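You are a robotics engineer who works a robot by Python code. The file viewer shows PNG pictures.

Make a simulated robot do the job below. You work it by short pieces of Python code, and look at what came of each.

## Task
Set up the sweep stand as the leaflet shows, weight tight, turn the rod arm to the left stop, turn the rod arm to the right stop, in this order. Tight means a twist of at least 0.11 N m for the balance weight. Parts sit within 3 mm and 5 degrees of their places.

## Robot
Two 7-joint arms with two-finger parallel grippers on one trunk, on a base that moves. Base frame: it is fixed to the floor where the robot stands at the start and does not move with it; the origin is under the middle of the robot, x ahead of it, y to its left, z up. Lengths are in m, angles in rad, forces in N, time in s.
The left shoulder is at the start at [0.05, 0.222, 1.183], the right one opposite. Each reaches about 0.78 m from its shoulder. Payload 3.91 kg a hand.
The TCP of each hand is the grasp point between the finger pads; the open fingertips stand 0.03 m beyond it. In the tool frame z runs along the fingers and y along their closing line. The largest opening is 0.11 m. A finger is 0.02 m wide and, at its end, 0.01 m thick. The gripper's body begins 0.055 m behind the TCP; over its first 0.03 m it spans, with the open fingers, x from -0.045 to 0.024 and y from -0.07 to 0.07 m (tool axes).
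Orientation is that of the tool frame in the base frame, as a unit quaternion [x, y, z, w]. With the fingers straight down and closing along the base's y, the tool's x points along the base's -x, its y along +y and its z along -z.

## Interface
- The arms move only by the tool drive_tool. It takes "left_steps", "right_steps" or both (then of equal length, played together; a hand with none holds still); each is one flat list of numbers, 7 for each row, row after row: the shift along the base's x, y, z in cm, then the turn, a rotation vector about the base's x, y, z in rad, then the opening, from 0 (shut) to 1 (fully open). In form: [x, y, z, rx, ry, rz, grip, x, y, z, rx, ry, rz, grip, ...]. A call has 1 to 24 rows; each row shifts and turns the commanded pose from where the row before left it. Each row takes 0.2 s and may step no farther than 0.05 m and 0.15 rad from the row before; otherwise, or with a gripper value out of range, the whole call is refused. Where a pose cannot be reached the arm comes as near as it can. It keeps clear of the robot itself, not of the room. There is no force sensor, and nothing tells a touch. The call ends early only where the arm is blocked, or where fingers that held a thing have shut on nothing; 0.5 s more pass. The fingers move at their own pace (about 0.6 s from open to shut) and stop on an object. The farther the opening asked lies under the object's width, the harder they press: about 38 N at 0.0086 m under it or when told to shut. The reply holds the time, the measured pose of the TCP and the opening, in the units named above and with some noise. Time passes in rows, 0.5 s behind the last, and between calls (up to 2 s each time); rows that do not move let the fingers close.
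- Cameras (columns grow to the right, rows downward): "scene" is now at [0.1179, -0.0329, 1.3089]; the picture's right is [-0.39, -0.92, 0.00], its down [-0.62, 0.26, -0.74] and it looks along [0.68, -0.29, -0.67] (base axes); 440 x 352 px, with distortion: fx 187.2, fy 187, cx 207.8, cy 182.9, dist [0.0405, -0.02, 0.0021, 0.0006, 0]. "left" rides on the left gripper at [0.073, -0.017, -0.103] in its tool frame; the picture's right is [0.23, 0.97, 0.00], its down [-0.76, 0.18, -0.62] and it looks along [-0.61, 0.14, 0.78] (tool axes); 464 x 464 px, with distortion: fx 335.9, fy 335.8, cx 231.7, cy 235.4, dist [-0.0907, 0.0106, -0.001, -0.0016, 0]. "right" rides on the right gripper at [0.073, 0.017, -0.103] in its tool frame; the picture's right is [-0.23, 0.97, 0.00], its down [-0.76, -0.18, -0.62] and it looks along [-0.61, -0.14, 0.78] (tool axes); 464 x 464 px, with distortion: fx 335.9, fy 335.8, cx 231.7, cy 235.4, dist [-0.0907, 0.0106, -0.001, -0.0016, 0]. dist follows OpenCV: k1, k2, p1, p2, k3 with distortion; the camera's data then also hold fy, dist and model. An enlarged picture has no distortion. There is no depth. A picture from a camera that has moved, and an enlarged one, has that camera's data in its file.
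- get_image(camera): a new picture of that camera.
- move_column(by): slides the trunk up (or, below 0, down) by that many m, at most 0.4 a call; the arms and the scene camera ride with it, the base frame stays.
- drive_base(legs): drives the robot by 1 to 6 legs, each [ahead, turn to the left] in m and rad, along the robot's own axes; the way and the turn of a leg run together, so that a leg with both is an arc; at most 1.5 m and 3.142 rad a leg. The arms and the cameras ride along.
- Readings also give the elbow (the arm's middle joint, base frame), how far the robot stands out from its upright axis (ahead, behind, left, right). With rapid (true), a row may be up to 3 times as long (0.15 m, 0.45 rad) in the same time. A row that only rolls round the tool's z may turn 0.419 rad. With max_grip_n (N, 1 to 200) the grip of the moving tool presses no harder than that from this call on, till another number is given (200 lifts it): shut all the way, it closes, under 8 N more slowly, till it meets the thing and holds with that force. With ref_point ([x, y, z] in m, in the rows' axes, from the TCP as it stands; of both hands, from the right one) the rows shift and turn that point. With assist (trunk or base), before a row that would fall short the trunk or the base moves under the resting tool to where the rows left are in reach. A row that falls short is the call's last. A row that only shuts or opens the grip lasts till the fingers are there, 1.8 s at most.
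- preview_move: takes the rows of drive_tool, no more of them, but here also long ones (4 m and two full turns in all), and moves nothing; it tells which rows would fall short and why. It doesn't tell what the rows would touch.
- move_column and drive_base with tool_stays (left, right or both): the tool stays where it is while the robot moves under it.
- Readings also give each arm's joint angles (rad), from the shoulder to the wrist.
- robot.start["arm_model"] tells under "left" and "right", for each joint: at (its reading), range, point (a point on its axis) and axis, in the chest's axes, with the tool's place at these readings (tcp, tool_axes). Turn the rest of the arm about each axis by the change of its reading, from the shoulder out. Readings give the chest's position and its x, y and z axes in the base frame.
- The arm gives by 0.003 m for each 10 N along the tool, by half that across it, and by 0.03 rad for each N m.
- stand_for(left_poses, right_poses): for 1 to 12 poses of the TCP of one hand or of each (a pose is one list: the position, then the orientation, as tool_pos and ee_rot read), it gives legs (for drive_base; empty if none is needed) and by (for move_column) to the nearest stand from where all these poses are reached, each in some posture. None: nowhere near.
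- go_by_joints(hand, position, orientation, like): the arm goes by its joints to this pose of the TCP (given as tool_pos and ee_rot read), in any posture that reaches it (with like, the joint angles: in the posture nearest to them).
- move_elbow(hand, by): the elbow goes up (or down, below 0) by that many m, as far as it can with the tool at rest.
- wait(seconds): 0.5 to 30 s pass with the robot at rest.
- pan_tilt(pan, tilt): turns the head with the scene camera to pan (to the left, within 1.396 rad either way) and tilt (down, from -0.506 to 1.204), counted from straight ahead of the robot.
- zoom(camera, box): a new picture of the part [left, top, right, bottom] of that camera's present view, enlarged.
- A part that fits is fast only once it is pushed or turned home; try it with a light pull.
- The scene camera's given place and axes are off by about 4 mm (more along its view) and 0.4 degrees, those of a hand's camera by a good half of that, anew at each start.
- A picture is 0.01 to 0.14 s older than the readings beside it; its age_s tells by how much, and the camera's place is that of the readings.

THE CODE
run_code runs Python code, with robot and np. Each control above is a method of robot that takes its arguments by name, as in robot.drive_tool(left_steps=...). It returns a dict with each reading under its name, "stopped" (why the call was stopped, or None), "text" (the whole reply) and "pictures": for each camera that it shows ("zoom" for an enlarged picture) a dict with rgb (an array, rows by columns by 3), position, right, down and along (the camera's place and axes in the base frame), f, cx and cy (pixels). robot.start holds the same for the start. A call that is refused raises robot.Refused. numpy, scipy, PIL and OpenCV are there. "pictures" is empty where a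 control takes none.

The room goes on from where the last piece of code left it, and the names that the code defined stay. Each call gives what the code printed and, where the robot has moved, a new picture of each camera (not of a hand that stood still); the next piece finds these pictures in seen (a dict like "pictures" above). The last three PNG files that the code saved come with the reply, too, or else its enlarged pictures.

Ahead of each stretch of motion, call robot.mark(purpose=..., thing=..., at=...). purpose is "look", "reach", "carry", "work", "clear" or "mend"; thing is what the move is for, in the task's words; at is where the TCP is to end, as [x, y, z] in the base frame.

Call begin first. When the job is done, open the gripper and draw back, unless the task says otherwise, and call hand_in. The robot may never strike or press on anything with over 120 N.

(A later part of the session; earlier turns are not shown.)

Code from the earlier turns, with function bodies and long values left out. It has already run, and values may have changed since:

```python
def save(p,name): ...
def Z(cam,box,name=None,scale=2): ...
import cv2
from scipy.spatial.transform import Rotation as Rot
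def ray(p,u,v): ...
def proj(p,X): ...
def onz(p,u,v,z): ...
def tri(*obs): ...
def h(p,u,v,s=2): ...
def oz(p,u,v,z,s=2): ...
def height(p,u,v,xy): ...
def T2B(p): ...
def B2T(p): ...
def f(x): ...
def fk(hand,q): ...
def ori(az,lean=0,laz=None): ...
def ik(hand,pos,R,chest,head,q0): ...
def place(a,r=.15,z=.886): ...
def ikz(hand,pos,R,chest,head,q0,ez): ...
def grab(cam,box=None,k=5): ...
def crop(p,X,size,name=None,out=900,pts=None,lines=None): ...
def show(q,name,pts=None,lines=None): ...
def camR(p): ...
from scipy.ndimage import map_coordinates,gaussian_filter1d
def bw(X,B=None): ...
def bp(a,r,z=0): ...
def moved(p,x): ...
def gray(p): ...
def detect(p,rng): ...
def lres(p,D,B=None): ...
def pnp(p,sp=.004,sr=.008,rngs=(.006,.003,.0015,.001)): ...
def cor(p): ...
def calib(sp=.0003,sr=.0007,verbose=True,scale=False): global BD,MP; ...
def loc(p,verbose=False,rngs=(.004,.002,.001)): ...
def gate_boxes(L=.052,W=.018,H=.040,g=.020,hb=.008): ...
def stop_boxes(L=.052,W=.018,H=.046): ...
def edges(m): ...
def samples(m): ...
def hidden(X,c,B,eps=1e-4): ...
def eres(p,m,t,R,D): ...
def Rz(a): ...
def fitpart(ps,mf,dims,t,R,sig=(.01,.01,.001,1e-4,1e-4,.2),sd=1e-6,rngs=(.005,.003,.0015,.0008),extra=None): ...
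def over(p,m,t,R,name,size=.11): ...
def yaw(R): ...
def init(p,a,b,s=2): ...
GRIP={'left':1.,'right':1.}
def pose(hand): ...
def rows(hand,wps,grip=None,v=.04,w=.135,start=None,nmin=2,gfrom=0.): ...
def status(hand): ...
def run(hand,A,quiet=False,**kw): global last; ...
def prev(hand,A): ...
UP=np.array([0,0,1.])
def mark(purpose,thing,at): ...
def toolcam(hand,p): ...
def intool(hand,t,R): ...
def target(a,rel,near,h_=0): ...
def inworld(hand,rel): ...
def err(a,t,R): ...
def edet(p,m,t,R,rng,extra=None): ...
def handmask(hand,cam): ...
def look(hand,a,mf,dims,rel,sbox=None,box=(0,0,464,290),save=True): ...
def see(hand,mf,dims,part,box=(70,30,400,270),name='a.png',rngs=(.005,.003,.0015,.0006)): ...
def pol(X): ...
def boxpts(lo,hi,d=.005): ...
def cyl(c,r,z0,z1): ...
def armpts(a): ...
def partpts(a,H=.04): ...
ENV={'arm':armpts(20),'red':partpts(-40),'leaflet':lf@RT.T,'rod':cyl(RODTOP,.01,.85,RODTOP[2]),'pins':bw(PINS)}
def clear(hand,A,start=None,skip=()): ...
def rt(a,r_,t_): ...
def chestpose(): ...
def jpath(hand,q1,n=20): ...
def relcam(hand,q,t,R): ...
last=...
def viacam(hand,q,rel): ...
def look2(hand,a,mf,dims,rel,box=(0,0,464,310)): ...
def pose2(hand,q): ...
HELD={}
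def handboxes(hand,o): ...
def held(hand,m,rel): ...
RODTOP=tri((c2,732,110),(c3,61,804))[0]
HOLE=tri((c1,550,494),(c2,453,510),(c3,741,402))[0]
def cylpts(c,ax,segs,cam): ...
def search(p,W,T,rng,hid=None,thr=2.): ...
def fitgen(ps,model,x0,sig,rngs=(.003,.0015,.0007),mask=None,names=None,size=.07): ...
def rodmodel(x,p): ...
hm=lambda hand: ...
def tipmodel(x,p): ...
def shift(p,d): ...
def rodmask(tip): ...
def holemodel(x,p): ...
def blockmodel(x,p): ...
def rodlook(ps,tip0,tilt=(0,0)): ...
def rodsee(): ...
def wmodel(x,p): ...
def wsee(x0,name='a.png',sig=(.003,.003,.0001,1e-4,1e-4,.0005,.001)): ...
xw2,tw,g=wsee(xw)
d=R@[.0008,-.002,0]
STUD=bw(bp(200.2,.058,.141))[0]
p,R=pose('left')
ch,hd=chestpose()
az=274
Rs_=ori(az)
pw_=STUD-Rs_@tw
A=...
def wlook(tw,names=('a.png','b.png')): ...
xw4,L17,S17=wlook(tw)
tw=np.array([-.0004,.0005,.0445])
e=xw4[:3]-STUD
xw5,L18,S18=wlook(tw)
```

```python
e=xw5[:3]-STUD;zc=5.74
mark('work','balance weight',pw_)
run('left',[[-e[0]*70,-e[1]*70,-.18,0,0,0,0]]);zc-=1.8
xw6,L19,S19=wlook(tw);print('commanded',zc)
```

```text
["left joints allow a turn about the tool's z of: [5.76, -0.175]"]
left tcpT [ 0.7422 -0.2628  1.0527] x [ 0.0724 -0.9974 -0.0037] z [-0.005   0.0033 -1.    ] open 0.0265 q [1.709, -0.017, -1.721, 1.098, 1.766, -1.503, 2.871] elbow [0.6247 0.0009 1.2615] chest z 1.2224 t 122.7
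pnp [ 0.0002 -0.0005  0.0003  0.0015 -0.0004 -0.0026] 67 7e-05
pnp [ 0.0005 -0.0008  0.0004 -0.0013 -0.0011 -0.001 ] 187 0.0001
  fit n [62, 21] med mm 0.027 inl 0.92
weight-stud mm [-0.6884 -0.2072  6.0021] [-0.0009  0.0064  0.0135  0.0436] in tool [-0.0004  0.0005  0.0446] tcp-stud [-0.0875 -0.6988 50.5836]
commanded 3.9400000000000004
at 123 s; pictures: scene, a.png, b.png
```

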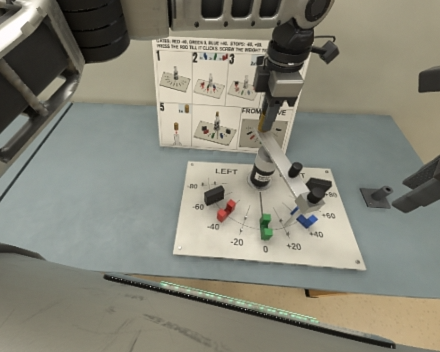

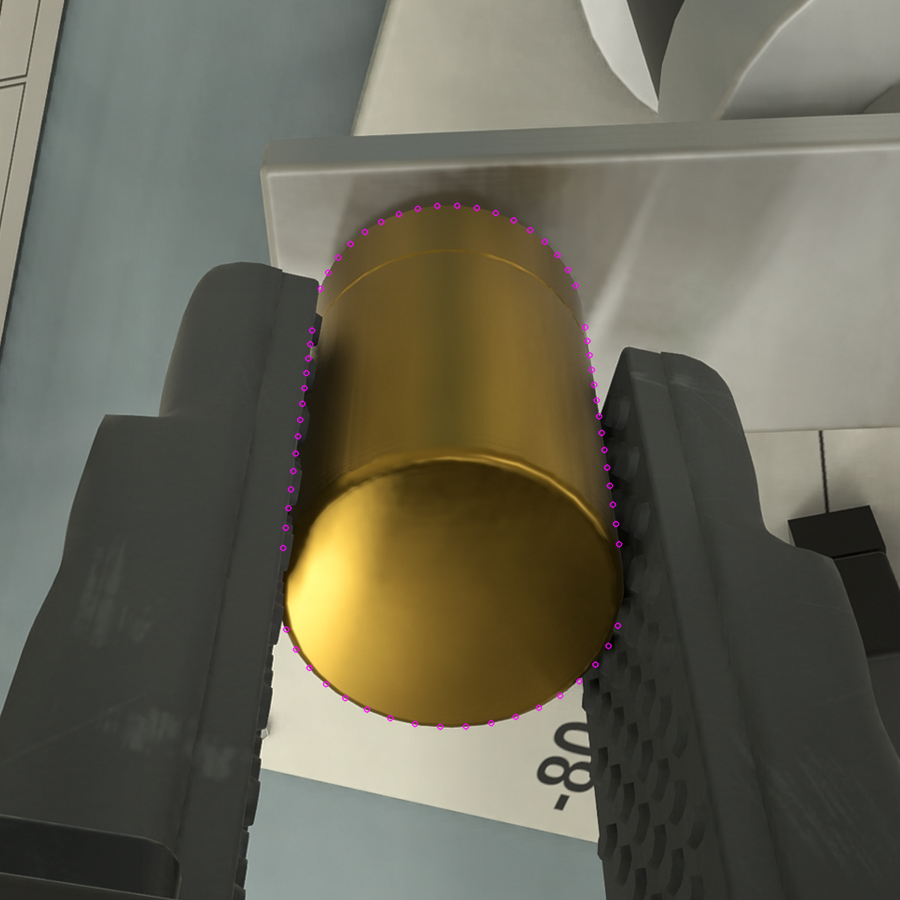

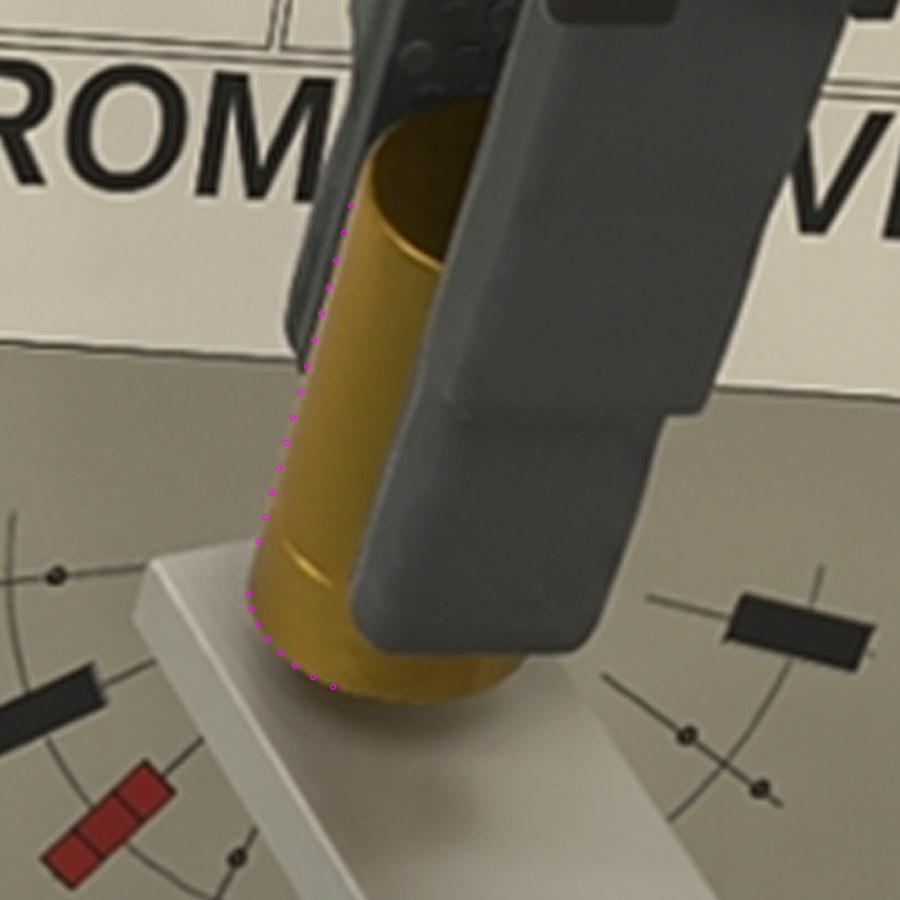

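```python
def roll(hand,ang,dz=0,grip=None,step=.41,**kw):
    n=int(np.ceil(abs(ang)/step));g=GRIP[hand] if grip is None else grip
    return run(hand,[[0,0,dz*100/n,0,0,-ang/n,g]]*n,**kw)
mark('work','balance weight',pw_)
try:
    roll('left',5.65,-.001,max_grip_n=14);zc-=1
    xw7,L20,S20=wlook(tw);print('commanded',zc)
except robot.Refused as ex: print(ex)
```

```text
["left joints allow a turn about the tool's z of: [0.175, -5.76]"]
left tcpT [ 0.7417 -0.2637  1.0495] x [ 0.6446 -0.7645  0.    ] z [ 0.  0. -1.] open 0.0265 q [1.623, -0.007, -1.587, 1.107, 1.625, -1.58, -2.768] elbow [ 0.6304 -0.0015  1.2367] chest z 1.2218 t 125.9
pnp [-0.0007  0.0007 -0.0008  0.0002  0.0048 -0.0056] 109 9e-05
pnp [ 0.0004 -0.0009  0.0004 -0.0015 -0.0011 -0.001 ] 186 0.0001
  fit n [63, 30] med mm 0.069 inl 0.94
weight-stud mm [-0.1738 -0.8159  3.0904] [-0.0111  0.0103  0.0136  0.0438] in tool [-0.0006  0.0005  0.0455] tcp-stud [ 0.5011 -0.957  48.5782]
commanded 2.9400000000000004
at 126 s; pictures: scene, left, a.png, b.png
```

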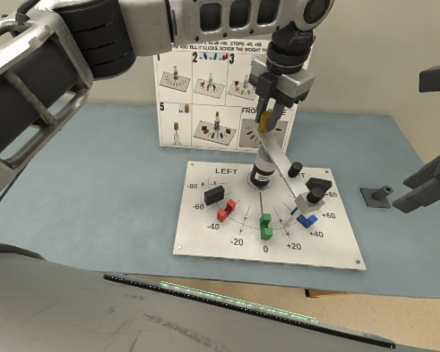

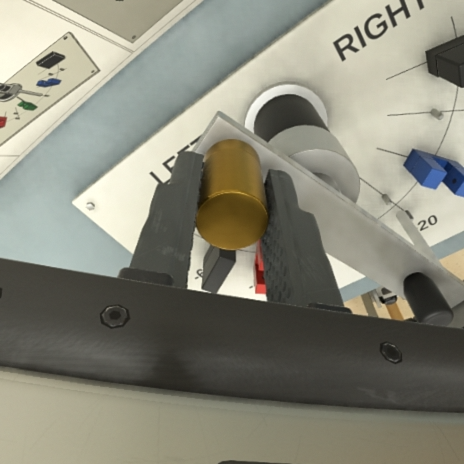

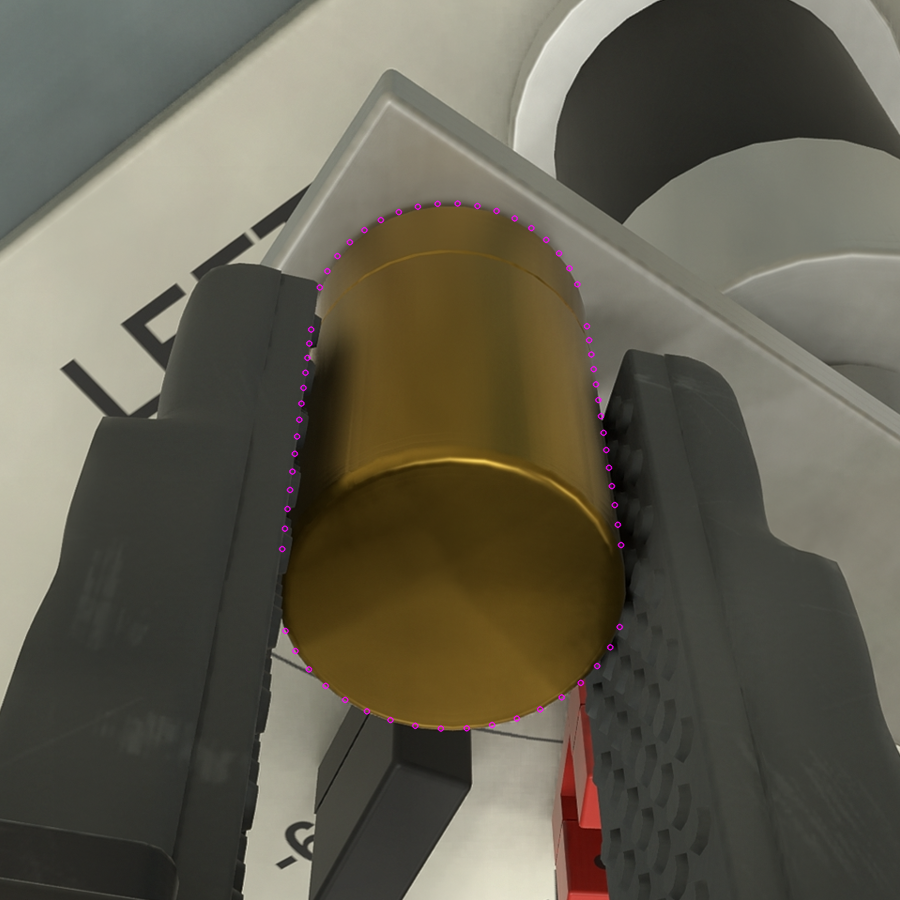

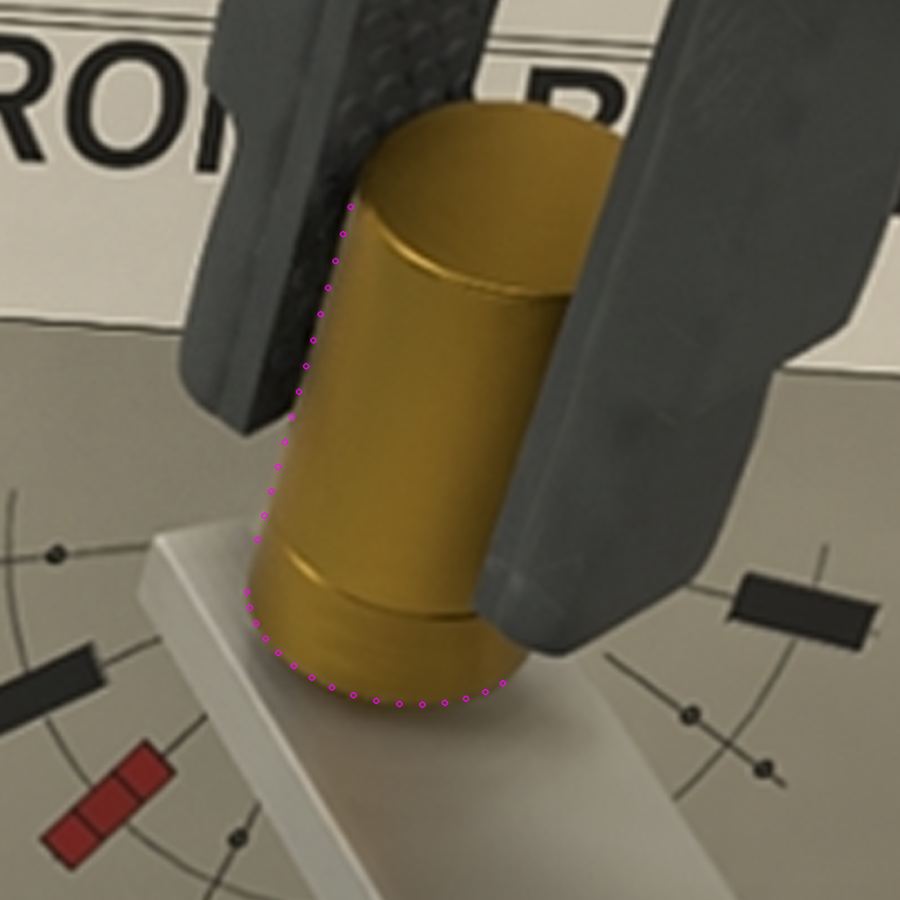

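```python
mark('work','balance weight',pw_)
run('left',[[0,0,0,0,0,0,.36]]+[[0,0,0,0,0,5.65/14,.36]]*14)
xw8,L21,S21=wlook(tw)
```

```text
["left joints allow a turn about the tool's z of: [5.76, -0.175]"]
left tcpT [ 0.7438 -0.2627  1.0502] x [ 0.0768 -0.997   0.    ] z [ 0.  0. -1.] open 0.0398 q [1.712, -0.014, -1.731, 1.103, 1.772, -1.492, 2.875] elbow [0.6283 0.0024 1.2618] chest z 1.221 t 129.6
pnp [ 0.0004  0.0004  0.0002  0.0001 -0.0001  0.0004] 56 8e-05
pnp [ 0.0005 -0.0009  0.0004 -0.0015 -0.0011 -0.0009] 186 0.0001
  fit n [62, 22] med mm 0.029 inl 0.89
weight-stud mm [-0.886  -0.6114  3.5922] [-0.0006  0.0101  0.0135  0.0432] in tool [0.0001 0.0015 0.0446] tcp-stud [ 0.5632 -0.3746 48.2272]
at 130 s; pictures: scene, left, a.png, b.png
```

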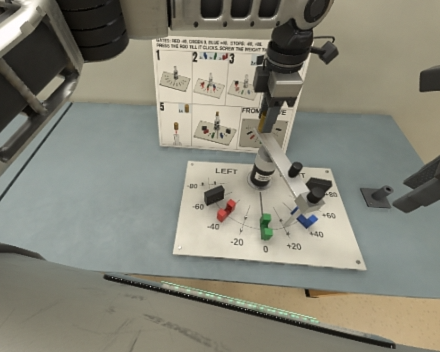

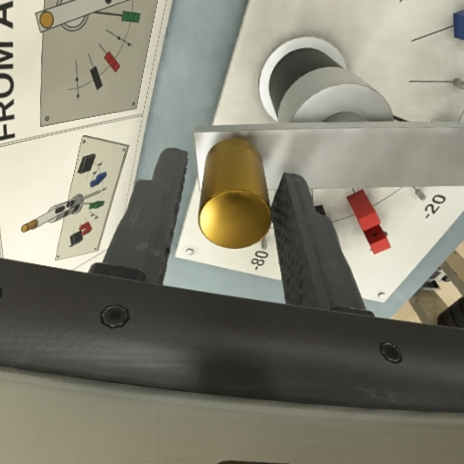

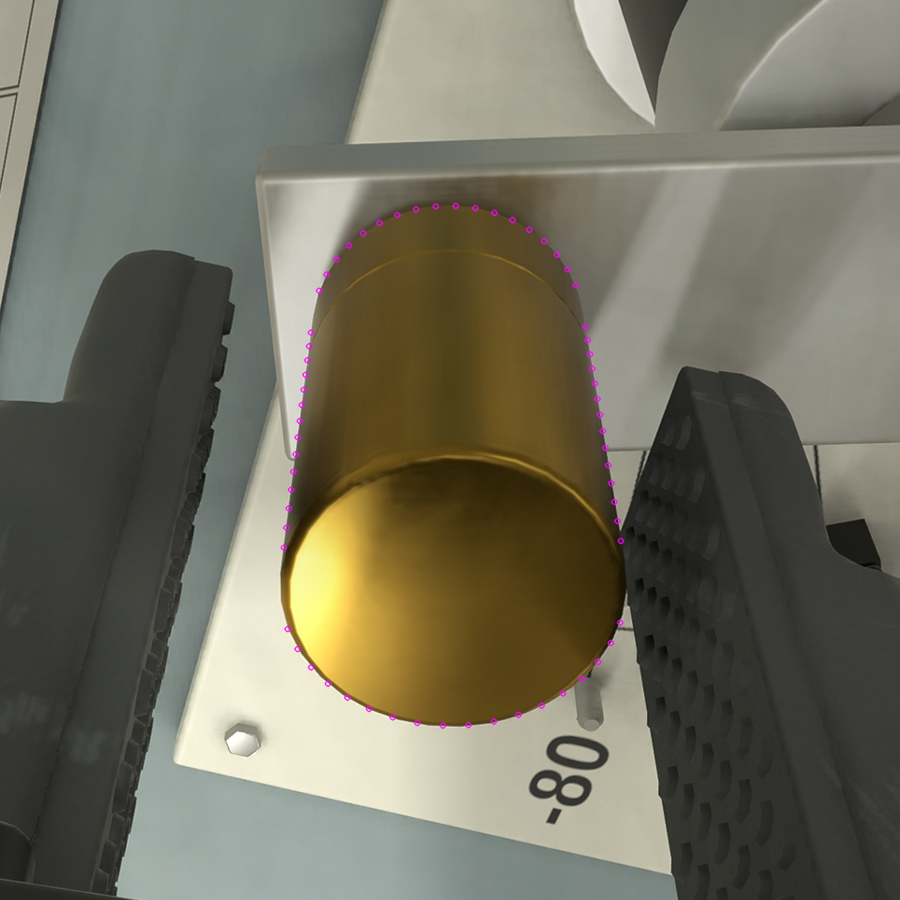

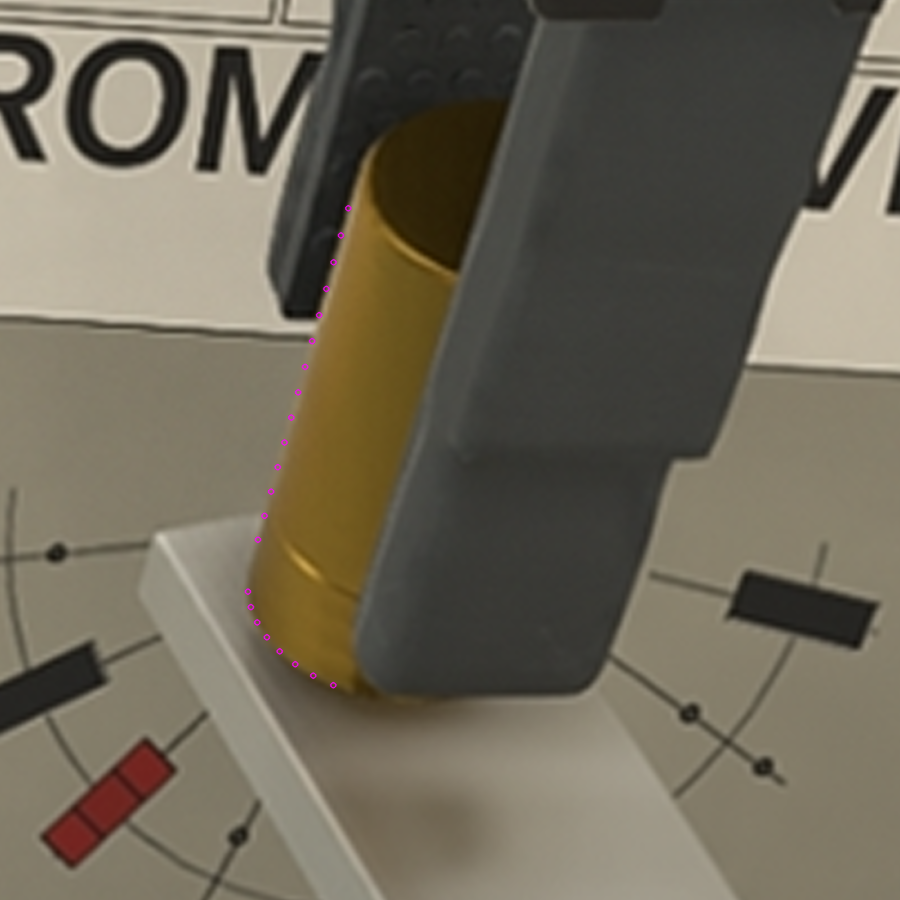

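```python
d=T2B([-.08,-.01,0])
run('left',[[*d,0,0,0,.27],[0,0,0,0,0,0,0]]+[[0,0,-.22/14,0,0,-5.65/14,0]]*14,max_grip_n=14)
xw9,L22,S22=wlook(tw)
```

```text
["left joints allow a turn about the tool's z of: [0.175, -5.76]"]
left tcpT [ 0.7408 -0.2617  1.0498] x [ 0.6433 -0.7656  0.0011] z [-0.0005 -0.0019 -1.    ] open 0.0266 q [1.613, -0.003, -1.573, 1.112, 1.609, -1.585, -2.765] elbow [0.6307 0.0057 1.2343] chest z 1.2225 t 134.1
pnp [-0.0003  0.0012 -0.0008  0.0006  0.0006  0.0018] 110 9e-05
pnp [ 0.0003 -0.0007  0.0005 -0.0012 -0.0009 -0.0011] 187 0.0001
  fit n [60, 29] med mm 0.053 inl 0.85
weight-stud mm [-0.6056 -0.1487  2.3385] [-0.0011  0.0006  0.0135  0.0441] in tool [-0.0005  0.0006  0.0451] tcp-stud [ 0.0015 -0.0471 47.4277]
at 134 s; pictures: scene, left, a.png, b.png
```

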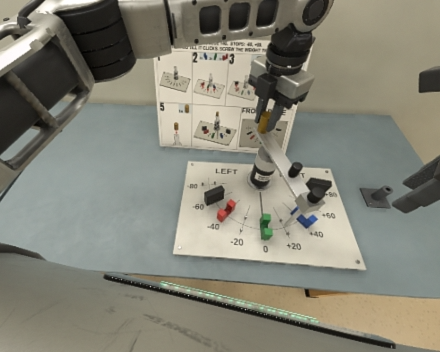

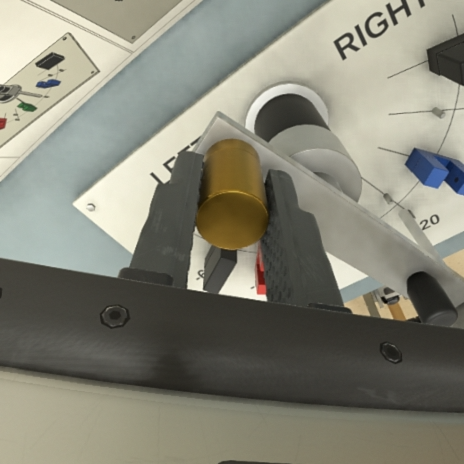

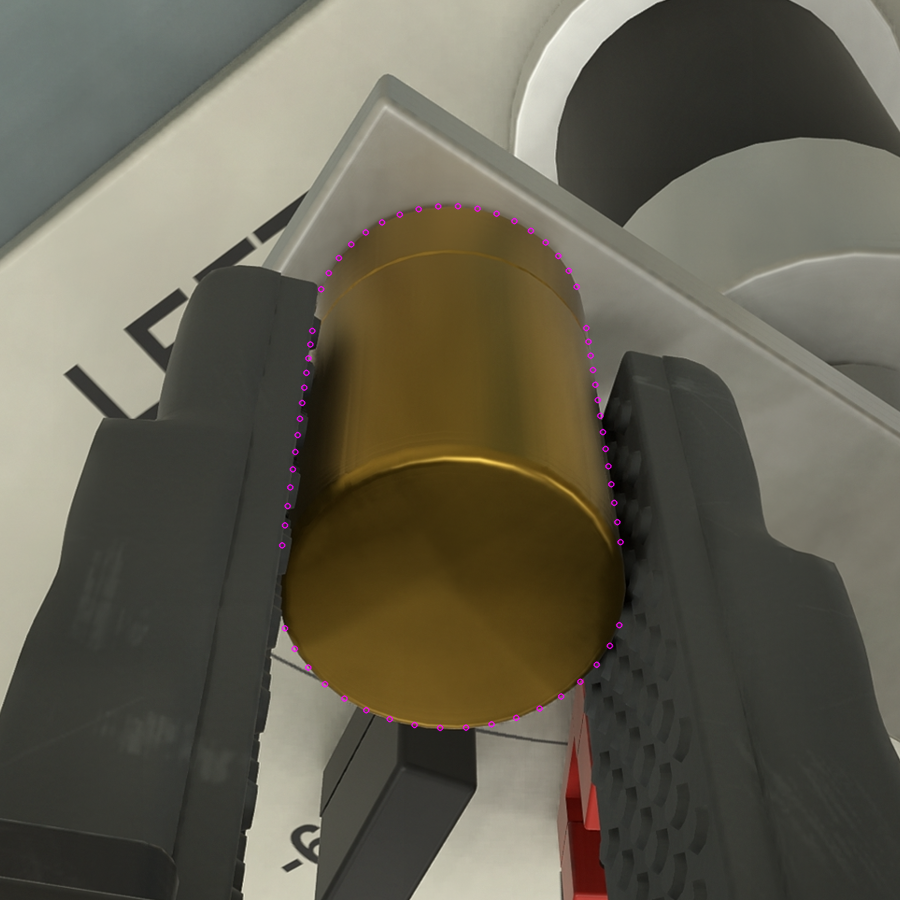

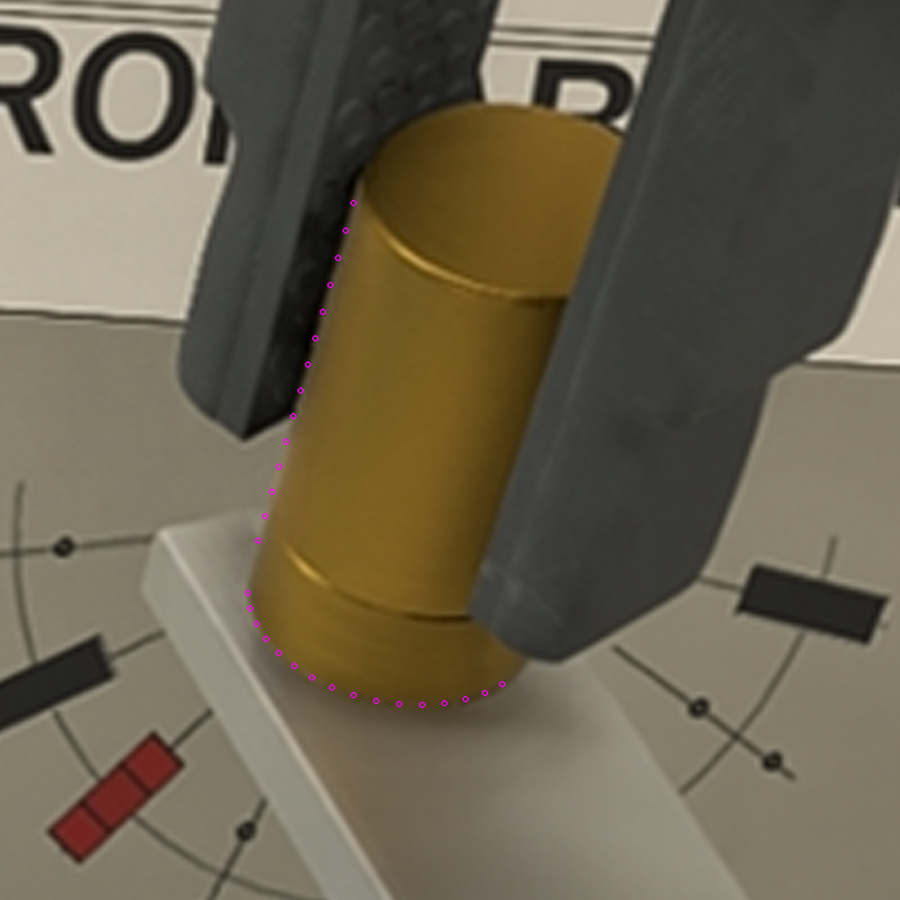

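```python
def gap(s,ref):
    a=crop(ref,STUD+.02*UP,180)['rgb'].astype(np.float32);b=crop(s,STUD+.02*UP,180)['rgb'].astype(np.float32);out=[]
    c=crop(ref,STUD+.02*UP,180);W=xw9[:3]
    v=c['position']-W;v[2]=0;v/=np.linalg.norm(v);lft=np.cross(v,UP)
    for X,r_ in((bw(bp(212.5,.0755,.139))[0],45),(W+.044*UP+.0135*(.6*v+.8*lft),38)):
        u,v_=proj(c,X)[0].astype(int);T=a[v_-r_:v_+r_,u-(r_ if r_>40 else 12):u+r_];m=50
        Bq=b[v_-r_-m:v_+r_+m,u-(r_ if r_>40 else 12)-m:u+r_+m];rr=cv2.matchTemplate(Bq,T,cv2.TM_CCOEFF_NORMED);j,i=np.unravel_index(rr.argmax(),rr.shape)
        sub=lambda l,c_,r:.5*(l-r)/(l-2*c_+r)
        out.append((i-m+sub(*rr[j,i-1:i+2]),j-m+sub(*rr[j-1:j+2,i]),rr.max()))
    dz=(proj(c,W+.045*UP)-proj(c,W+.044*UP))[0];d=np.array(out[1][:2])-out[0][:2]
    return round(float(d@dz/(dz@dz)),2),np.round(out,2).tolist()
def tyaw(l): return np.radians(yaw(pose2('left',l)[1]))
for s in(S19,S20,S21,S22): print(gap(s,S22))
print([round(tyaw(l),4) for l in(L19,L20,L21,L22)])
def stroke(up=.1,n=14,N=14):
    run('left',[[0,0,0,0,0,0,.34]]+[[0,0,up/14,0,0,5.65/14,.34]]*14,quiet=True)
    run('left',[[0,0,0,0,0,0,0]]+[[0,0,-.09/14,0,0,-5.65/14,0]]*n,max_grip_n=N)
    x,l,s=wlook(tw);print('gap change',gap(s,S22),'yaw',tyaw(l),np.radians(yaw(pose('left')[1])));return x,l,s
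mark('work','balance weight',pw_)
xw10,L23,S23=stroke()
```

```text
(3.36, [[0.74, -0.78, 0.99], [21.95, -34.92, 0.94]])
(0.92, [[5.04, -0.74, 0.98], [8.72, -10.77, 0.99]])
(0.64, [[4.45, -0.2, 0.98], [19.33, -3.27, 0.92]])
(0.0, [[-0.0, -0.0, 1.0], [-0.01, -0.01, 1.0]])
[np.float64(-1.4969), np.float64(-0.8638), np.float64(-1.4954), np.float64(-0.8697)]
["left joints allow a turn about the tool's z of: [5.76, -0.175]"]
["left joints allow a turn about the tool's z of: [0.175, -5.76]"]
left tcpT [ 0.7406 -0.2618  1.0481] x [ 0.6501 -0.7599 -0.0011] z [ 0.0005  0.0019 -1.    ] open 0.0262 q [1.616, -0.005, -1.581, 1.11, 1.616, -1.581, -2.759] elbow [0.6284 0.006  1.2332] chest z 1.2198 t 142.1
pnp [-0.0003  0.0008 -0.0015  0.0012  0.0064 -0.008 ] 106 0.0001
pnp [ 0.0004 -0.0008  0.0005 -0.0013 -0.0009 -0.0012] 186 0.0001
  fit n [63, 29] med mm 0.024 inl 0.93
weight-stud mm [-0.6642 -0.1179  1.2498] [-0.0035  0.0055  0.0136  0.0438] in tool [-0.0012  0.0006  0.0448] tcp-stud [ 0.5136 -0.5834 46.0696]
gap change (-0.83, [[-3.98, 1.8, 0.99], [-3.22, 12.11, 0.99]]) yaw -0.8544351920735389 -0.863083127784476
at 142 s; pictures: scene, a.png, b.png
```

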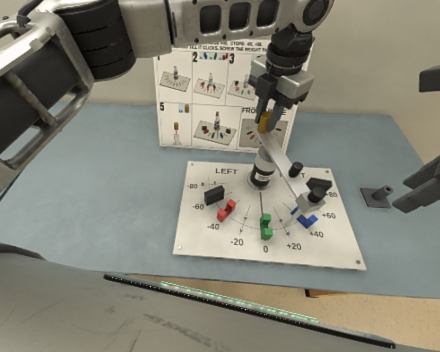

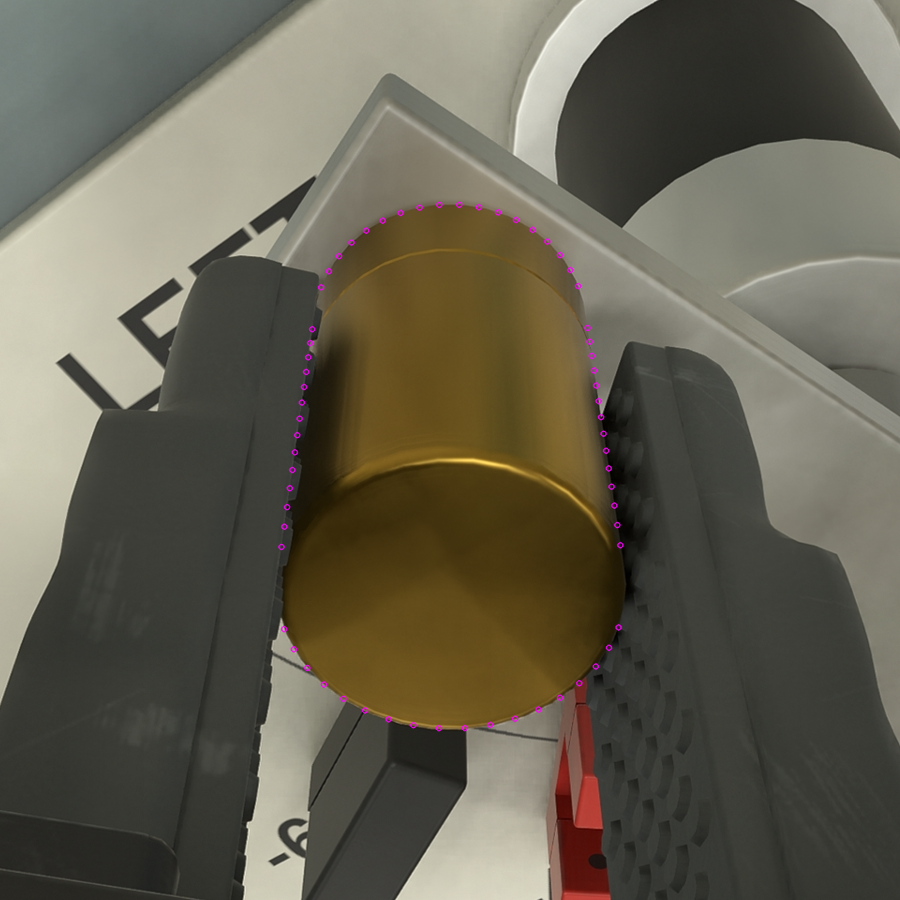

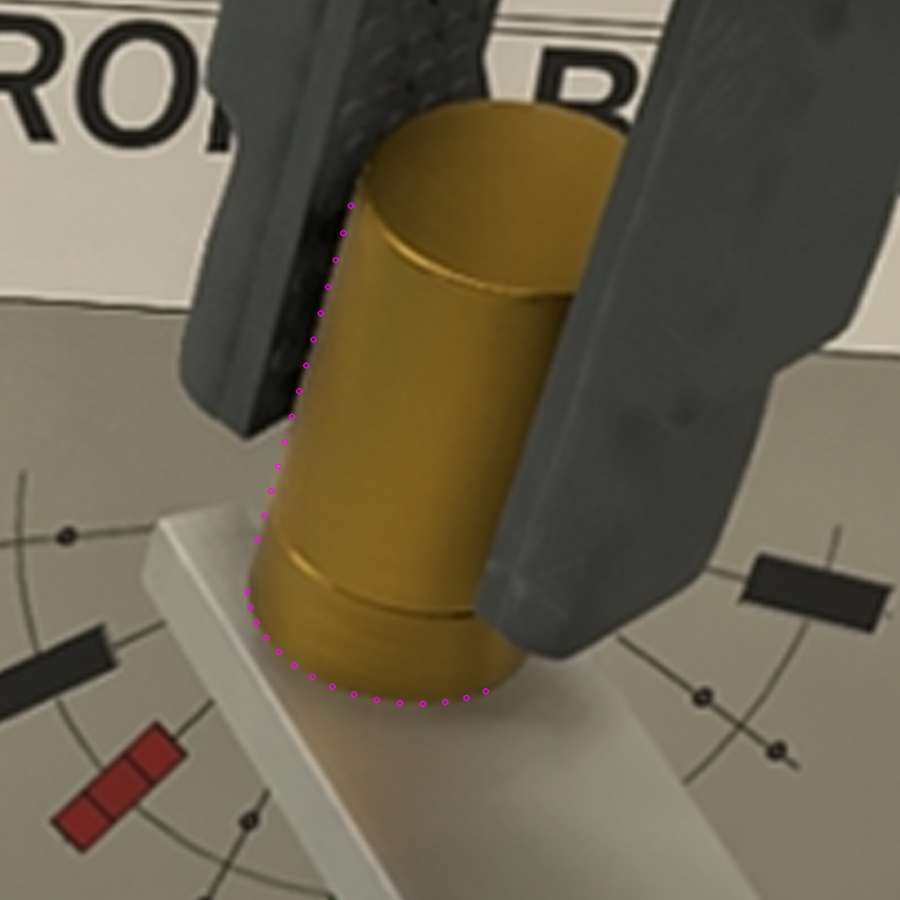

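```python
def back(d=(0,0,0)):
    run('left',[[0,0,0,0,0,0,.34]]+[[*(np.array(d)/14),0,0,5.65/14,.34]]*14,quiet=True)
def fwd(d=(0,0,0),n=14,N=14):
    run('left',[[*d,0,0,0,0 if not np.any(d) else .27]]+([[0,0,0,0,0,0,0]] if np.any(d) else [])+[[0,0,-.09/14,0,0,-5.65/14,0]]*n,max_grip_n=N)
    x,l,s=wlook(tw);print('gap change',gap(s,S22),'yaw',tyaw(l),np.radians(yaw(pose('left')[1])));return x,l,s
mark('work','balance weight',pw_)
back(T2B([-.02,.05,.03]))
x,l,s=wlook(tw);P,Q=pose2('left',l);o=Q.T@(x[:3]-P)-[0,.0005,0];o[2]=0;print('offset',o*1000,'yaw',tyaw(l))
xw11,L24,S24=fwd(Q@o*80 if np.linalg.norm(o)>.0007 else (0,0,0))
```

```text
["left joints allow a turn about the tool's z of: [5.76, -0.175]"]
pnp [ 0.0005 -0.0004  0.0003  0.0025 -0.0038  0.0085] 61 6e-05
pnp [ 0.0003 -0.0007  0.0006 -0.0011 -0.001  -0.0013] 184 9e-05
  fit n [63, 22] med mm 0.03 inl 0.91
weight-stud mm [-1.2155  0.7308  1.9522] [-0.0009 -0.0011  0.0134  0.0443] in tool [-0.0006  0.0008  0.0437] tcp-stud [-0.5995  0.2411 45.6608]
offset [-0.561  0.308  0.   ] yaw -1.506301915212239
["left joints allow a turn about the tool's z of: [0.175, -5.76]"]
left tcpT [ 0.7406 -0.2637  1.0454] x [ 0.6488 -0.7609  0.0022] z [-0.0011 -0.0039 -1.    ] open 0.0267 q [1.613, -0.005, -1.587, 1.112, 1.616, -1.573, -2.759] elbow [0.6304 0.0051 1.2323] chest z 1.2221 t 150.2
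pnp [-0.      0.0002  0.0001 -0.0009  0.0036 -0.0046] 113 9e-05
pnp [ 0.0005 -0.0017  0.0004 -0.0025 -0.0012 -0.0008] 184 9e-05
  fit n [64, 27] med mm 0.039 inl 0.85
weight-stud mm [-0.0105 -1.8176  1.0698] [-0.0064  0.0049  0.0134  0.0443] in tool [0.0005 0.0006 0.0433] tcp-stud [ 0.1043 -1.0106 44.3772]
gap change (-1.59, [[23.28, -6.74, 0.97], [18.71, 11.2, 0.99]]) yaw -0.8571603254432989 -0.8647337853513584
at 150 s; pictures: scene, a.png, b.png
```

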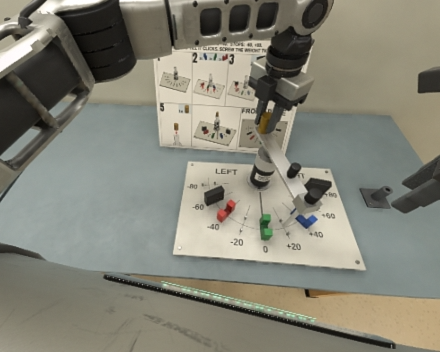

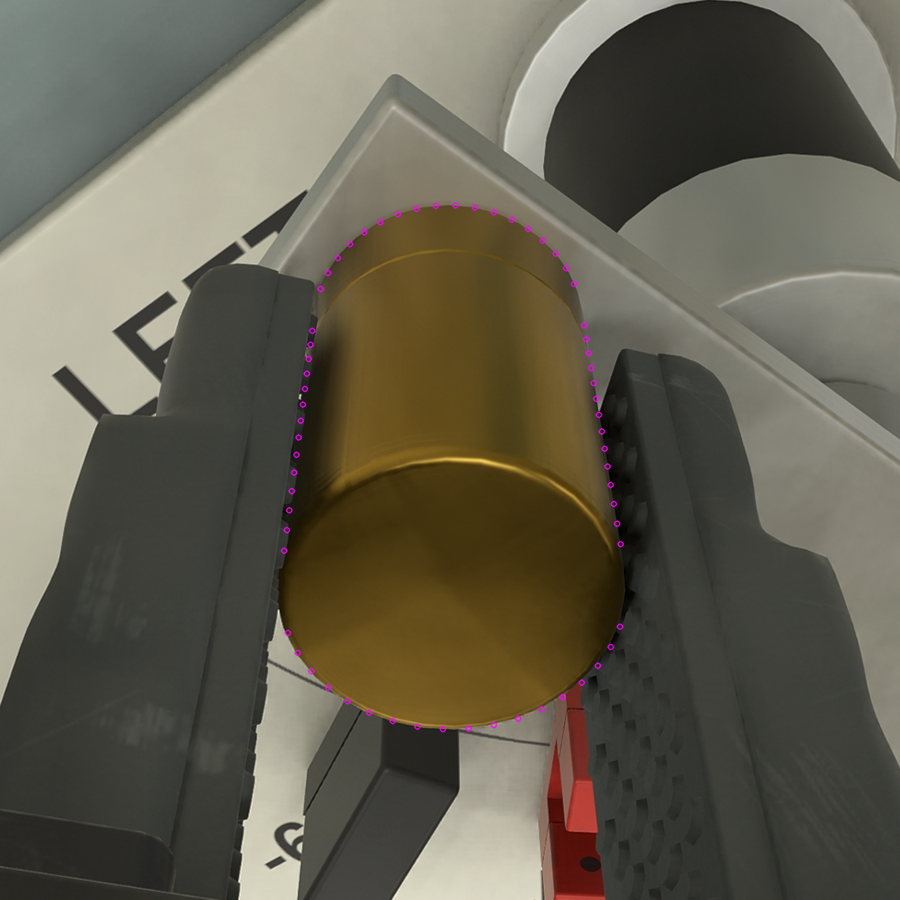

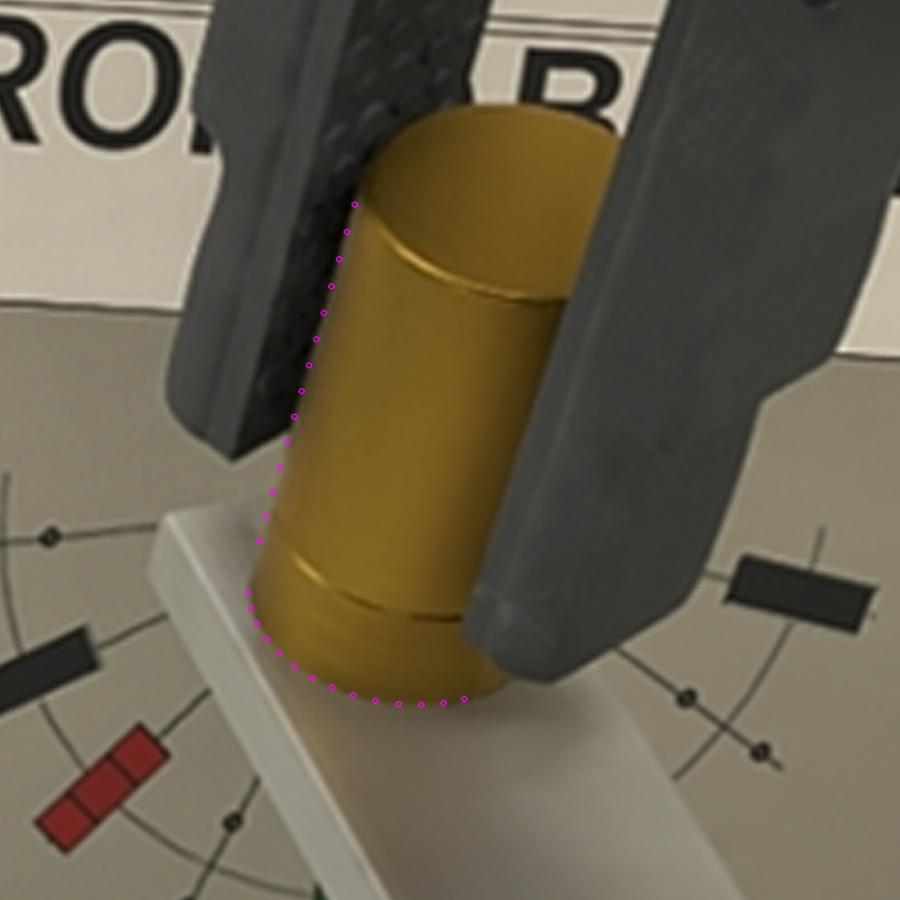

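```python
qa=np.array(last['left_joint angles']);Pa,Qa=pose2('left',L24)
run('left',[[0,0,0,0,0,0,.36]])
x,L25,S25=wlook(tw);Pb,Qb=pose2('left',L25)
print('spring-back pos mm',B2T(Pb-Pa)*1000,'rot',B2T(Rot.from_matrix(Qb@Qa.T).as_rotvec()),'dq',np.array(last['left_joint angles'])-qa,gap(S25,S22))
crop(L25,x[:3]+.005*UP,480,'a.png');crop(S25,x[:3]+.01*UP,130,'b.png');crop(L25,x[:3]+.044*UP,480,'c.png');
```

```text
["left joints allow a turn about the tool's z of: [0.175, -5.76]"]
left tcpT [ 0.7422 -0.262   1.047 ] x [ 0.6488 -0.7609  0.0022] z [-0.0011 -0.0039 -1.    ] open 0.0398 q [1.613, -0.002, -1.587, 1.112, 1.616, -1.574, -2.763] elbow [0.6289 0.0066 1.2344] chest z 1.2219 t 150.9
pnp [-0.001   0.0003 -0.001   0.0044  0.0019 -0.0009] 129 0.00011
pnp [ 0.0003 -0.0015  0.0005 -0.0025 -0.0012 -0.001 ] 185 9e-05
  fit n [62, 15] med mm 0.035 inl 0.9
weight-stud mm [-1.0956 -1.1139 -0.0916] [-0.0037  0.0072  0.0137  0.0441] in tool [0.0004 0.0028 0.0442] tcp-stud [ 0.7095  1.1391 44.0953]
spring-back pos mm [ 0.6052  2.1498 -0.2818] rot [-0.001  -0.0022 -0.0051] dq [ 0.     0.003  0.     0.     0.    -0.001 -0.004] (-1.48, [[22.97, -6.04, 0.97], [22.33, 11.73, 0.71]])
at 151 s; pictures: scene, left, a.png, b.png, c.png
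```

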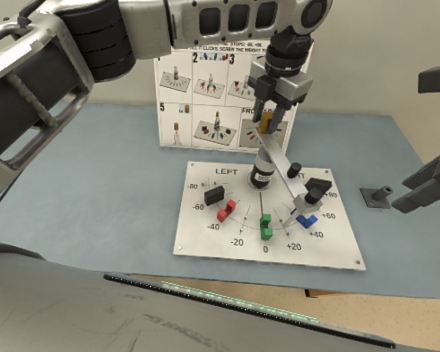

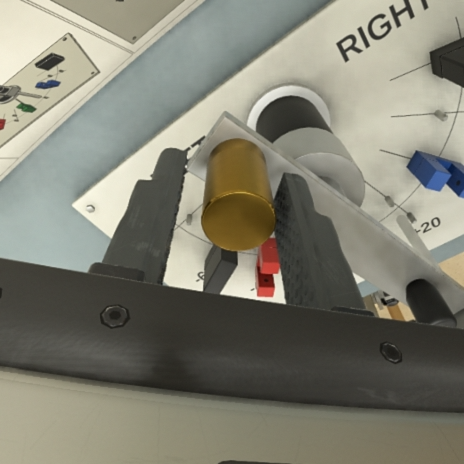

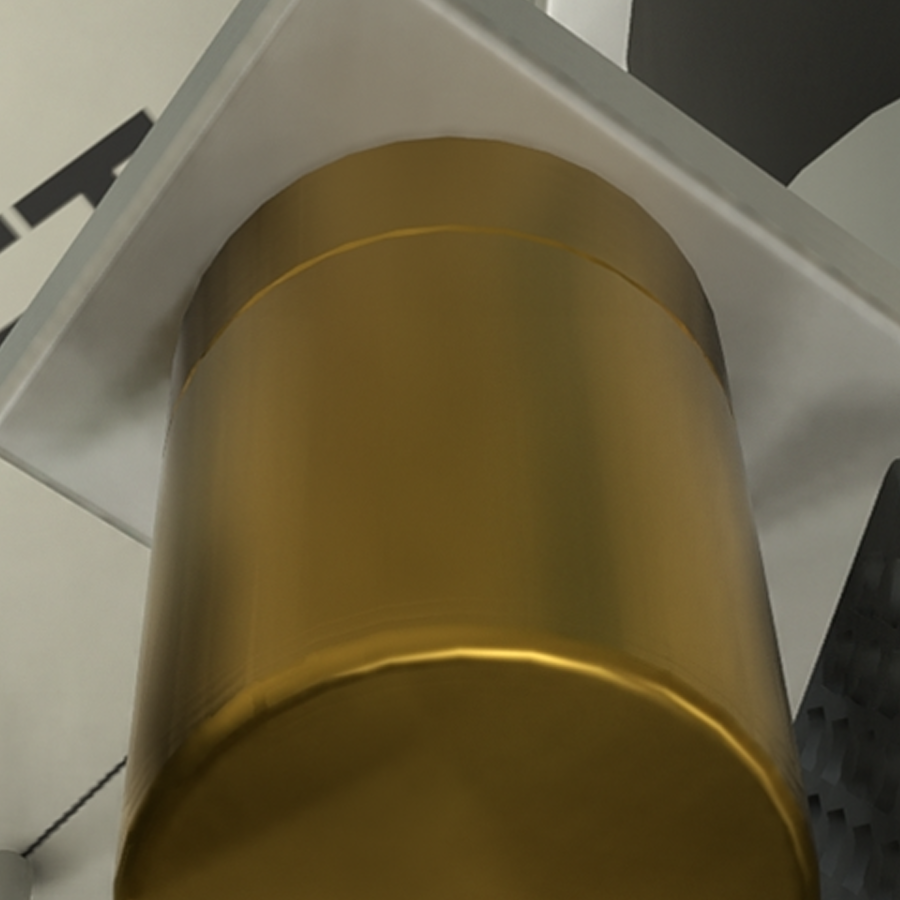

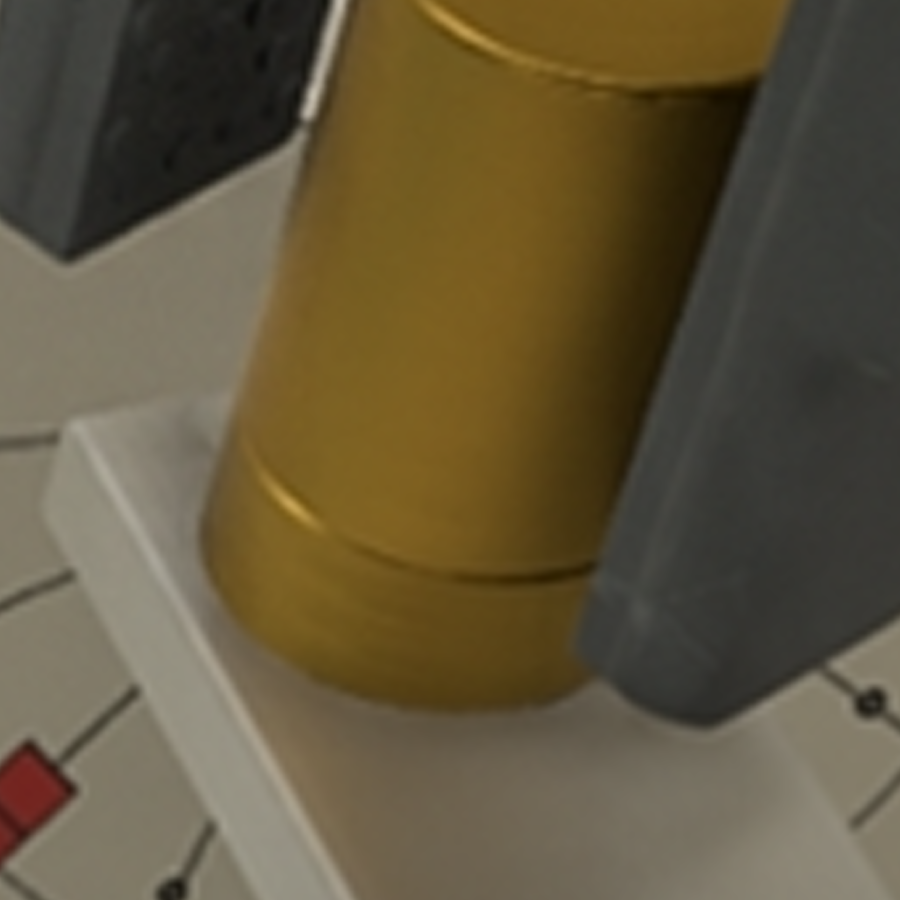

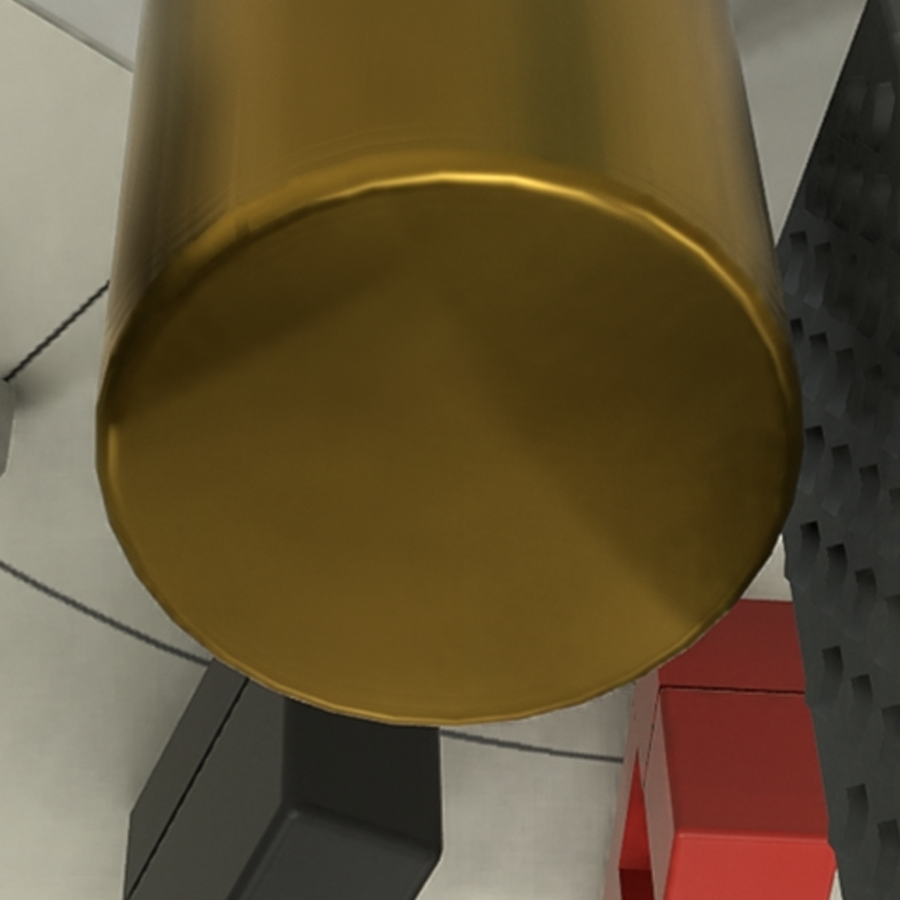

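```python
def facets(l,x):
    c=x[:3]+UP*x[6];v=l['position']-c;a0=np.arctan2(v[1],v[0])+np.pi;a=a0+np.linspace(-1.1,1.1,300);rr=np.arange(.0125,.0147,.00001)
    W=c+rr[None,:,None]*np.c_[np.cos(a),np.sin(a),0*a][:,None];uv=proj(l,W.reshape(-1,3));im=l['rgb'].astype(float);f_=(im[...,0]-im[...,2])/(im[...,0]+im[...,2]+20)
    I=map_coordinates(im[...,2],[uv[:,1],uv[:,0]],order=1).reshape(len(a),-1);g=gaussian_filter1d(I,8,axis=1,order=1);r_=rr[g.argmax(1)]*1000
    r_=r_-np.polyval(np.polyfit(a-a0,r_,4),a-a0);r_=np.clip(r_,-.08,.08)
    sp={n:np.mean(r_*np.exp(1j*n*a)) for n in(20,24,28,32,36,40,48)};n=max(sp,key=lambda k:abs(sp[k]));return n,round(abs(sp[n])*2,3),round(float(np.angle(sp[n])/n),4)
print('facets',facets(L25,x));x25=x
P,Q=pose2('left',L25);o=Q.T@(x[:3]-P)-[0,.0005,0];o[2]=0;d=Q@o*40
mark('work','balance weight',pw_)
run('left',[[*(d/2),0,0,.4,.34]]*2+[[0,0,0,0,0,0,0]]+[[0,0,0,0,0,-.16,0]]*5,max_grip_n=24)
x26,L26,S26=wlook(tw);qa=np.array(last['left_joint angles']);Pa,Qa=pose2('left',L26);print('facets',facets(L26,x26),gap(S26,S22),tyaw(L26))
run('left',[[0,0,0,0,0,0,.38]],max_grip_n=200)
x27,L27,S27=wlook(tw);Pb,Qb=pose2('left',L27)
print('spring-back pos mm',B2T(Pb-Pa)*1000,'rot',B2T(Rot.from_matrix(Qb@Qa.T).as_rotvec()),'dq',np.array(last['left_joint angles'])-qa,gap(S27,S22),'facets',facets(L27,x27))
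```

```text
facets (20, np.float64(0.019), 0.0522)
["left joints allow a turn about the tool's z of: [0.175, -5.76]"]
left tcpT [ 0.7411 -0.2665  1.0463] x [ 0.6577 -0.7533  0.0039] z [ 0.0009 -0.0044 -1.    ] open 0.0266 q [1.62, -0.009, -1.59, 1.11, 1.623, -1.569, -2.747] elbow [0.6313 0.0021 1.2392] chest z 1.2201 t 153.6
pnp [-0.0006  0.0002 -0.0009 -0.      0.0052 -0.0053] 121 0.0001
pnp [ 0.0006 -0.001   0.0004 -0.0018 -0.0012 -0.0009] 181 9e-05
  fit n [64, 17] med mm 0.033 inl 0.81
weight-stud mm [ 0.4206 -5.7593 -0.6185] [ 0.0083 -0.0062  0.0138  0.0448] in tool [0.0019 0.0008 0.0448] tcp-stud [-0.3368 -3.7266 44.1702]
Traceback (most recent call last):
  File "code94", line 11, in <module>
    x26,L26,S26=wlook(tw);qa=np.array(last['left_joint angles']);Pa,Qa=pose2('left',L26);print('facets',facets(L26,x26),gap(S26,S22),tyaw(L26))
                                                                                                                        ~~~^^^^^^^^^
  File "code91", line 9, in gap
    out.append((i-m+sub(*rr[j,i-1:i+2]),j-m+sub(*rr[j-1:j+2,i]),rr.max()))
                    ~~~^^^^^^^^^^^^^^^^
TypeError: gap.<locals>.<lambda>() missing 1 required positional argument: 'r'
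at 154 s; pictures: scene, left, a.png, b.png
```

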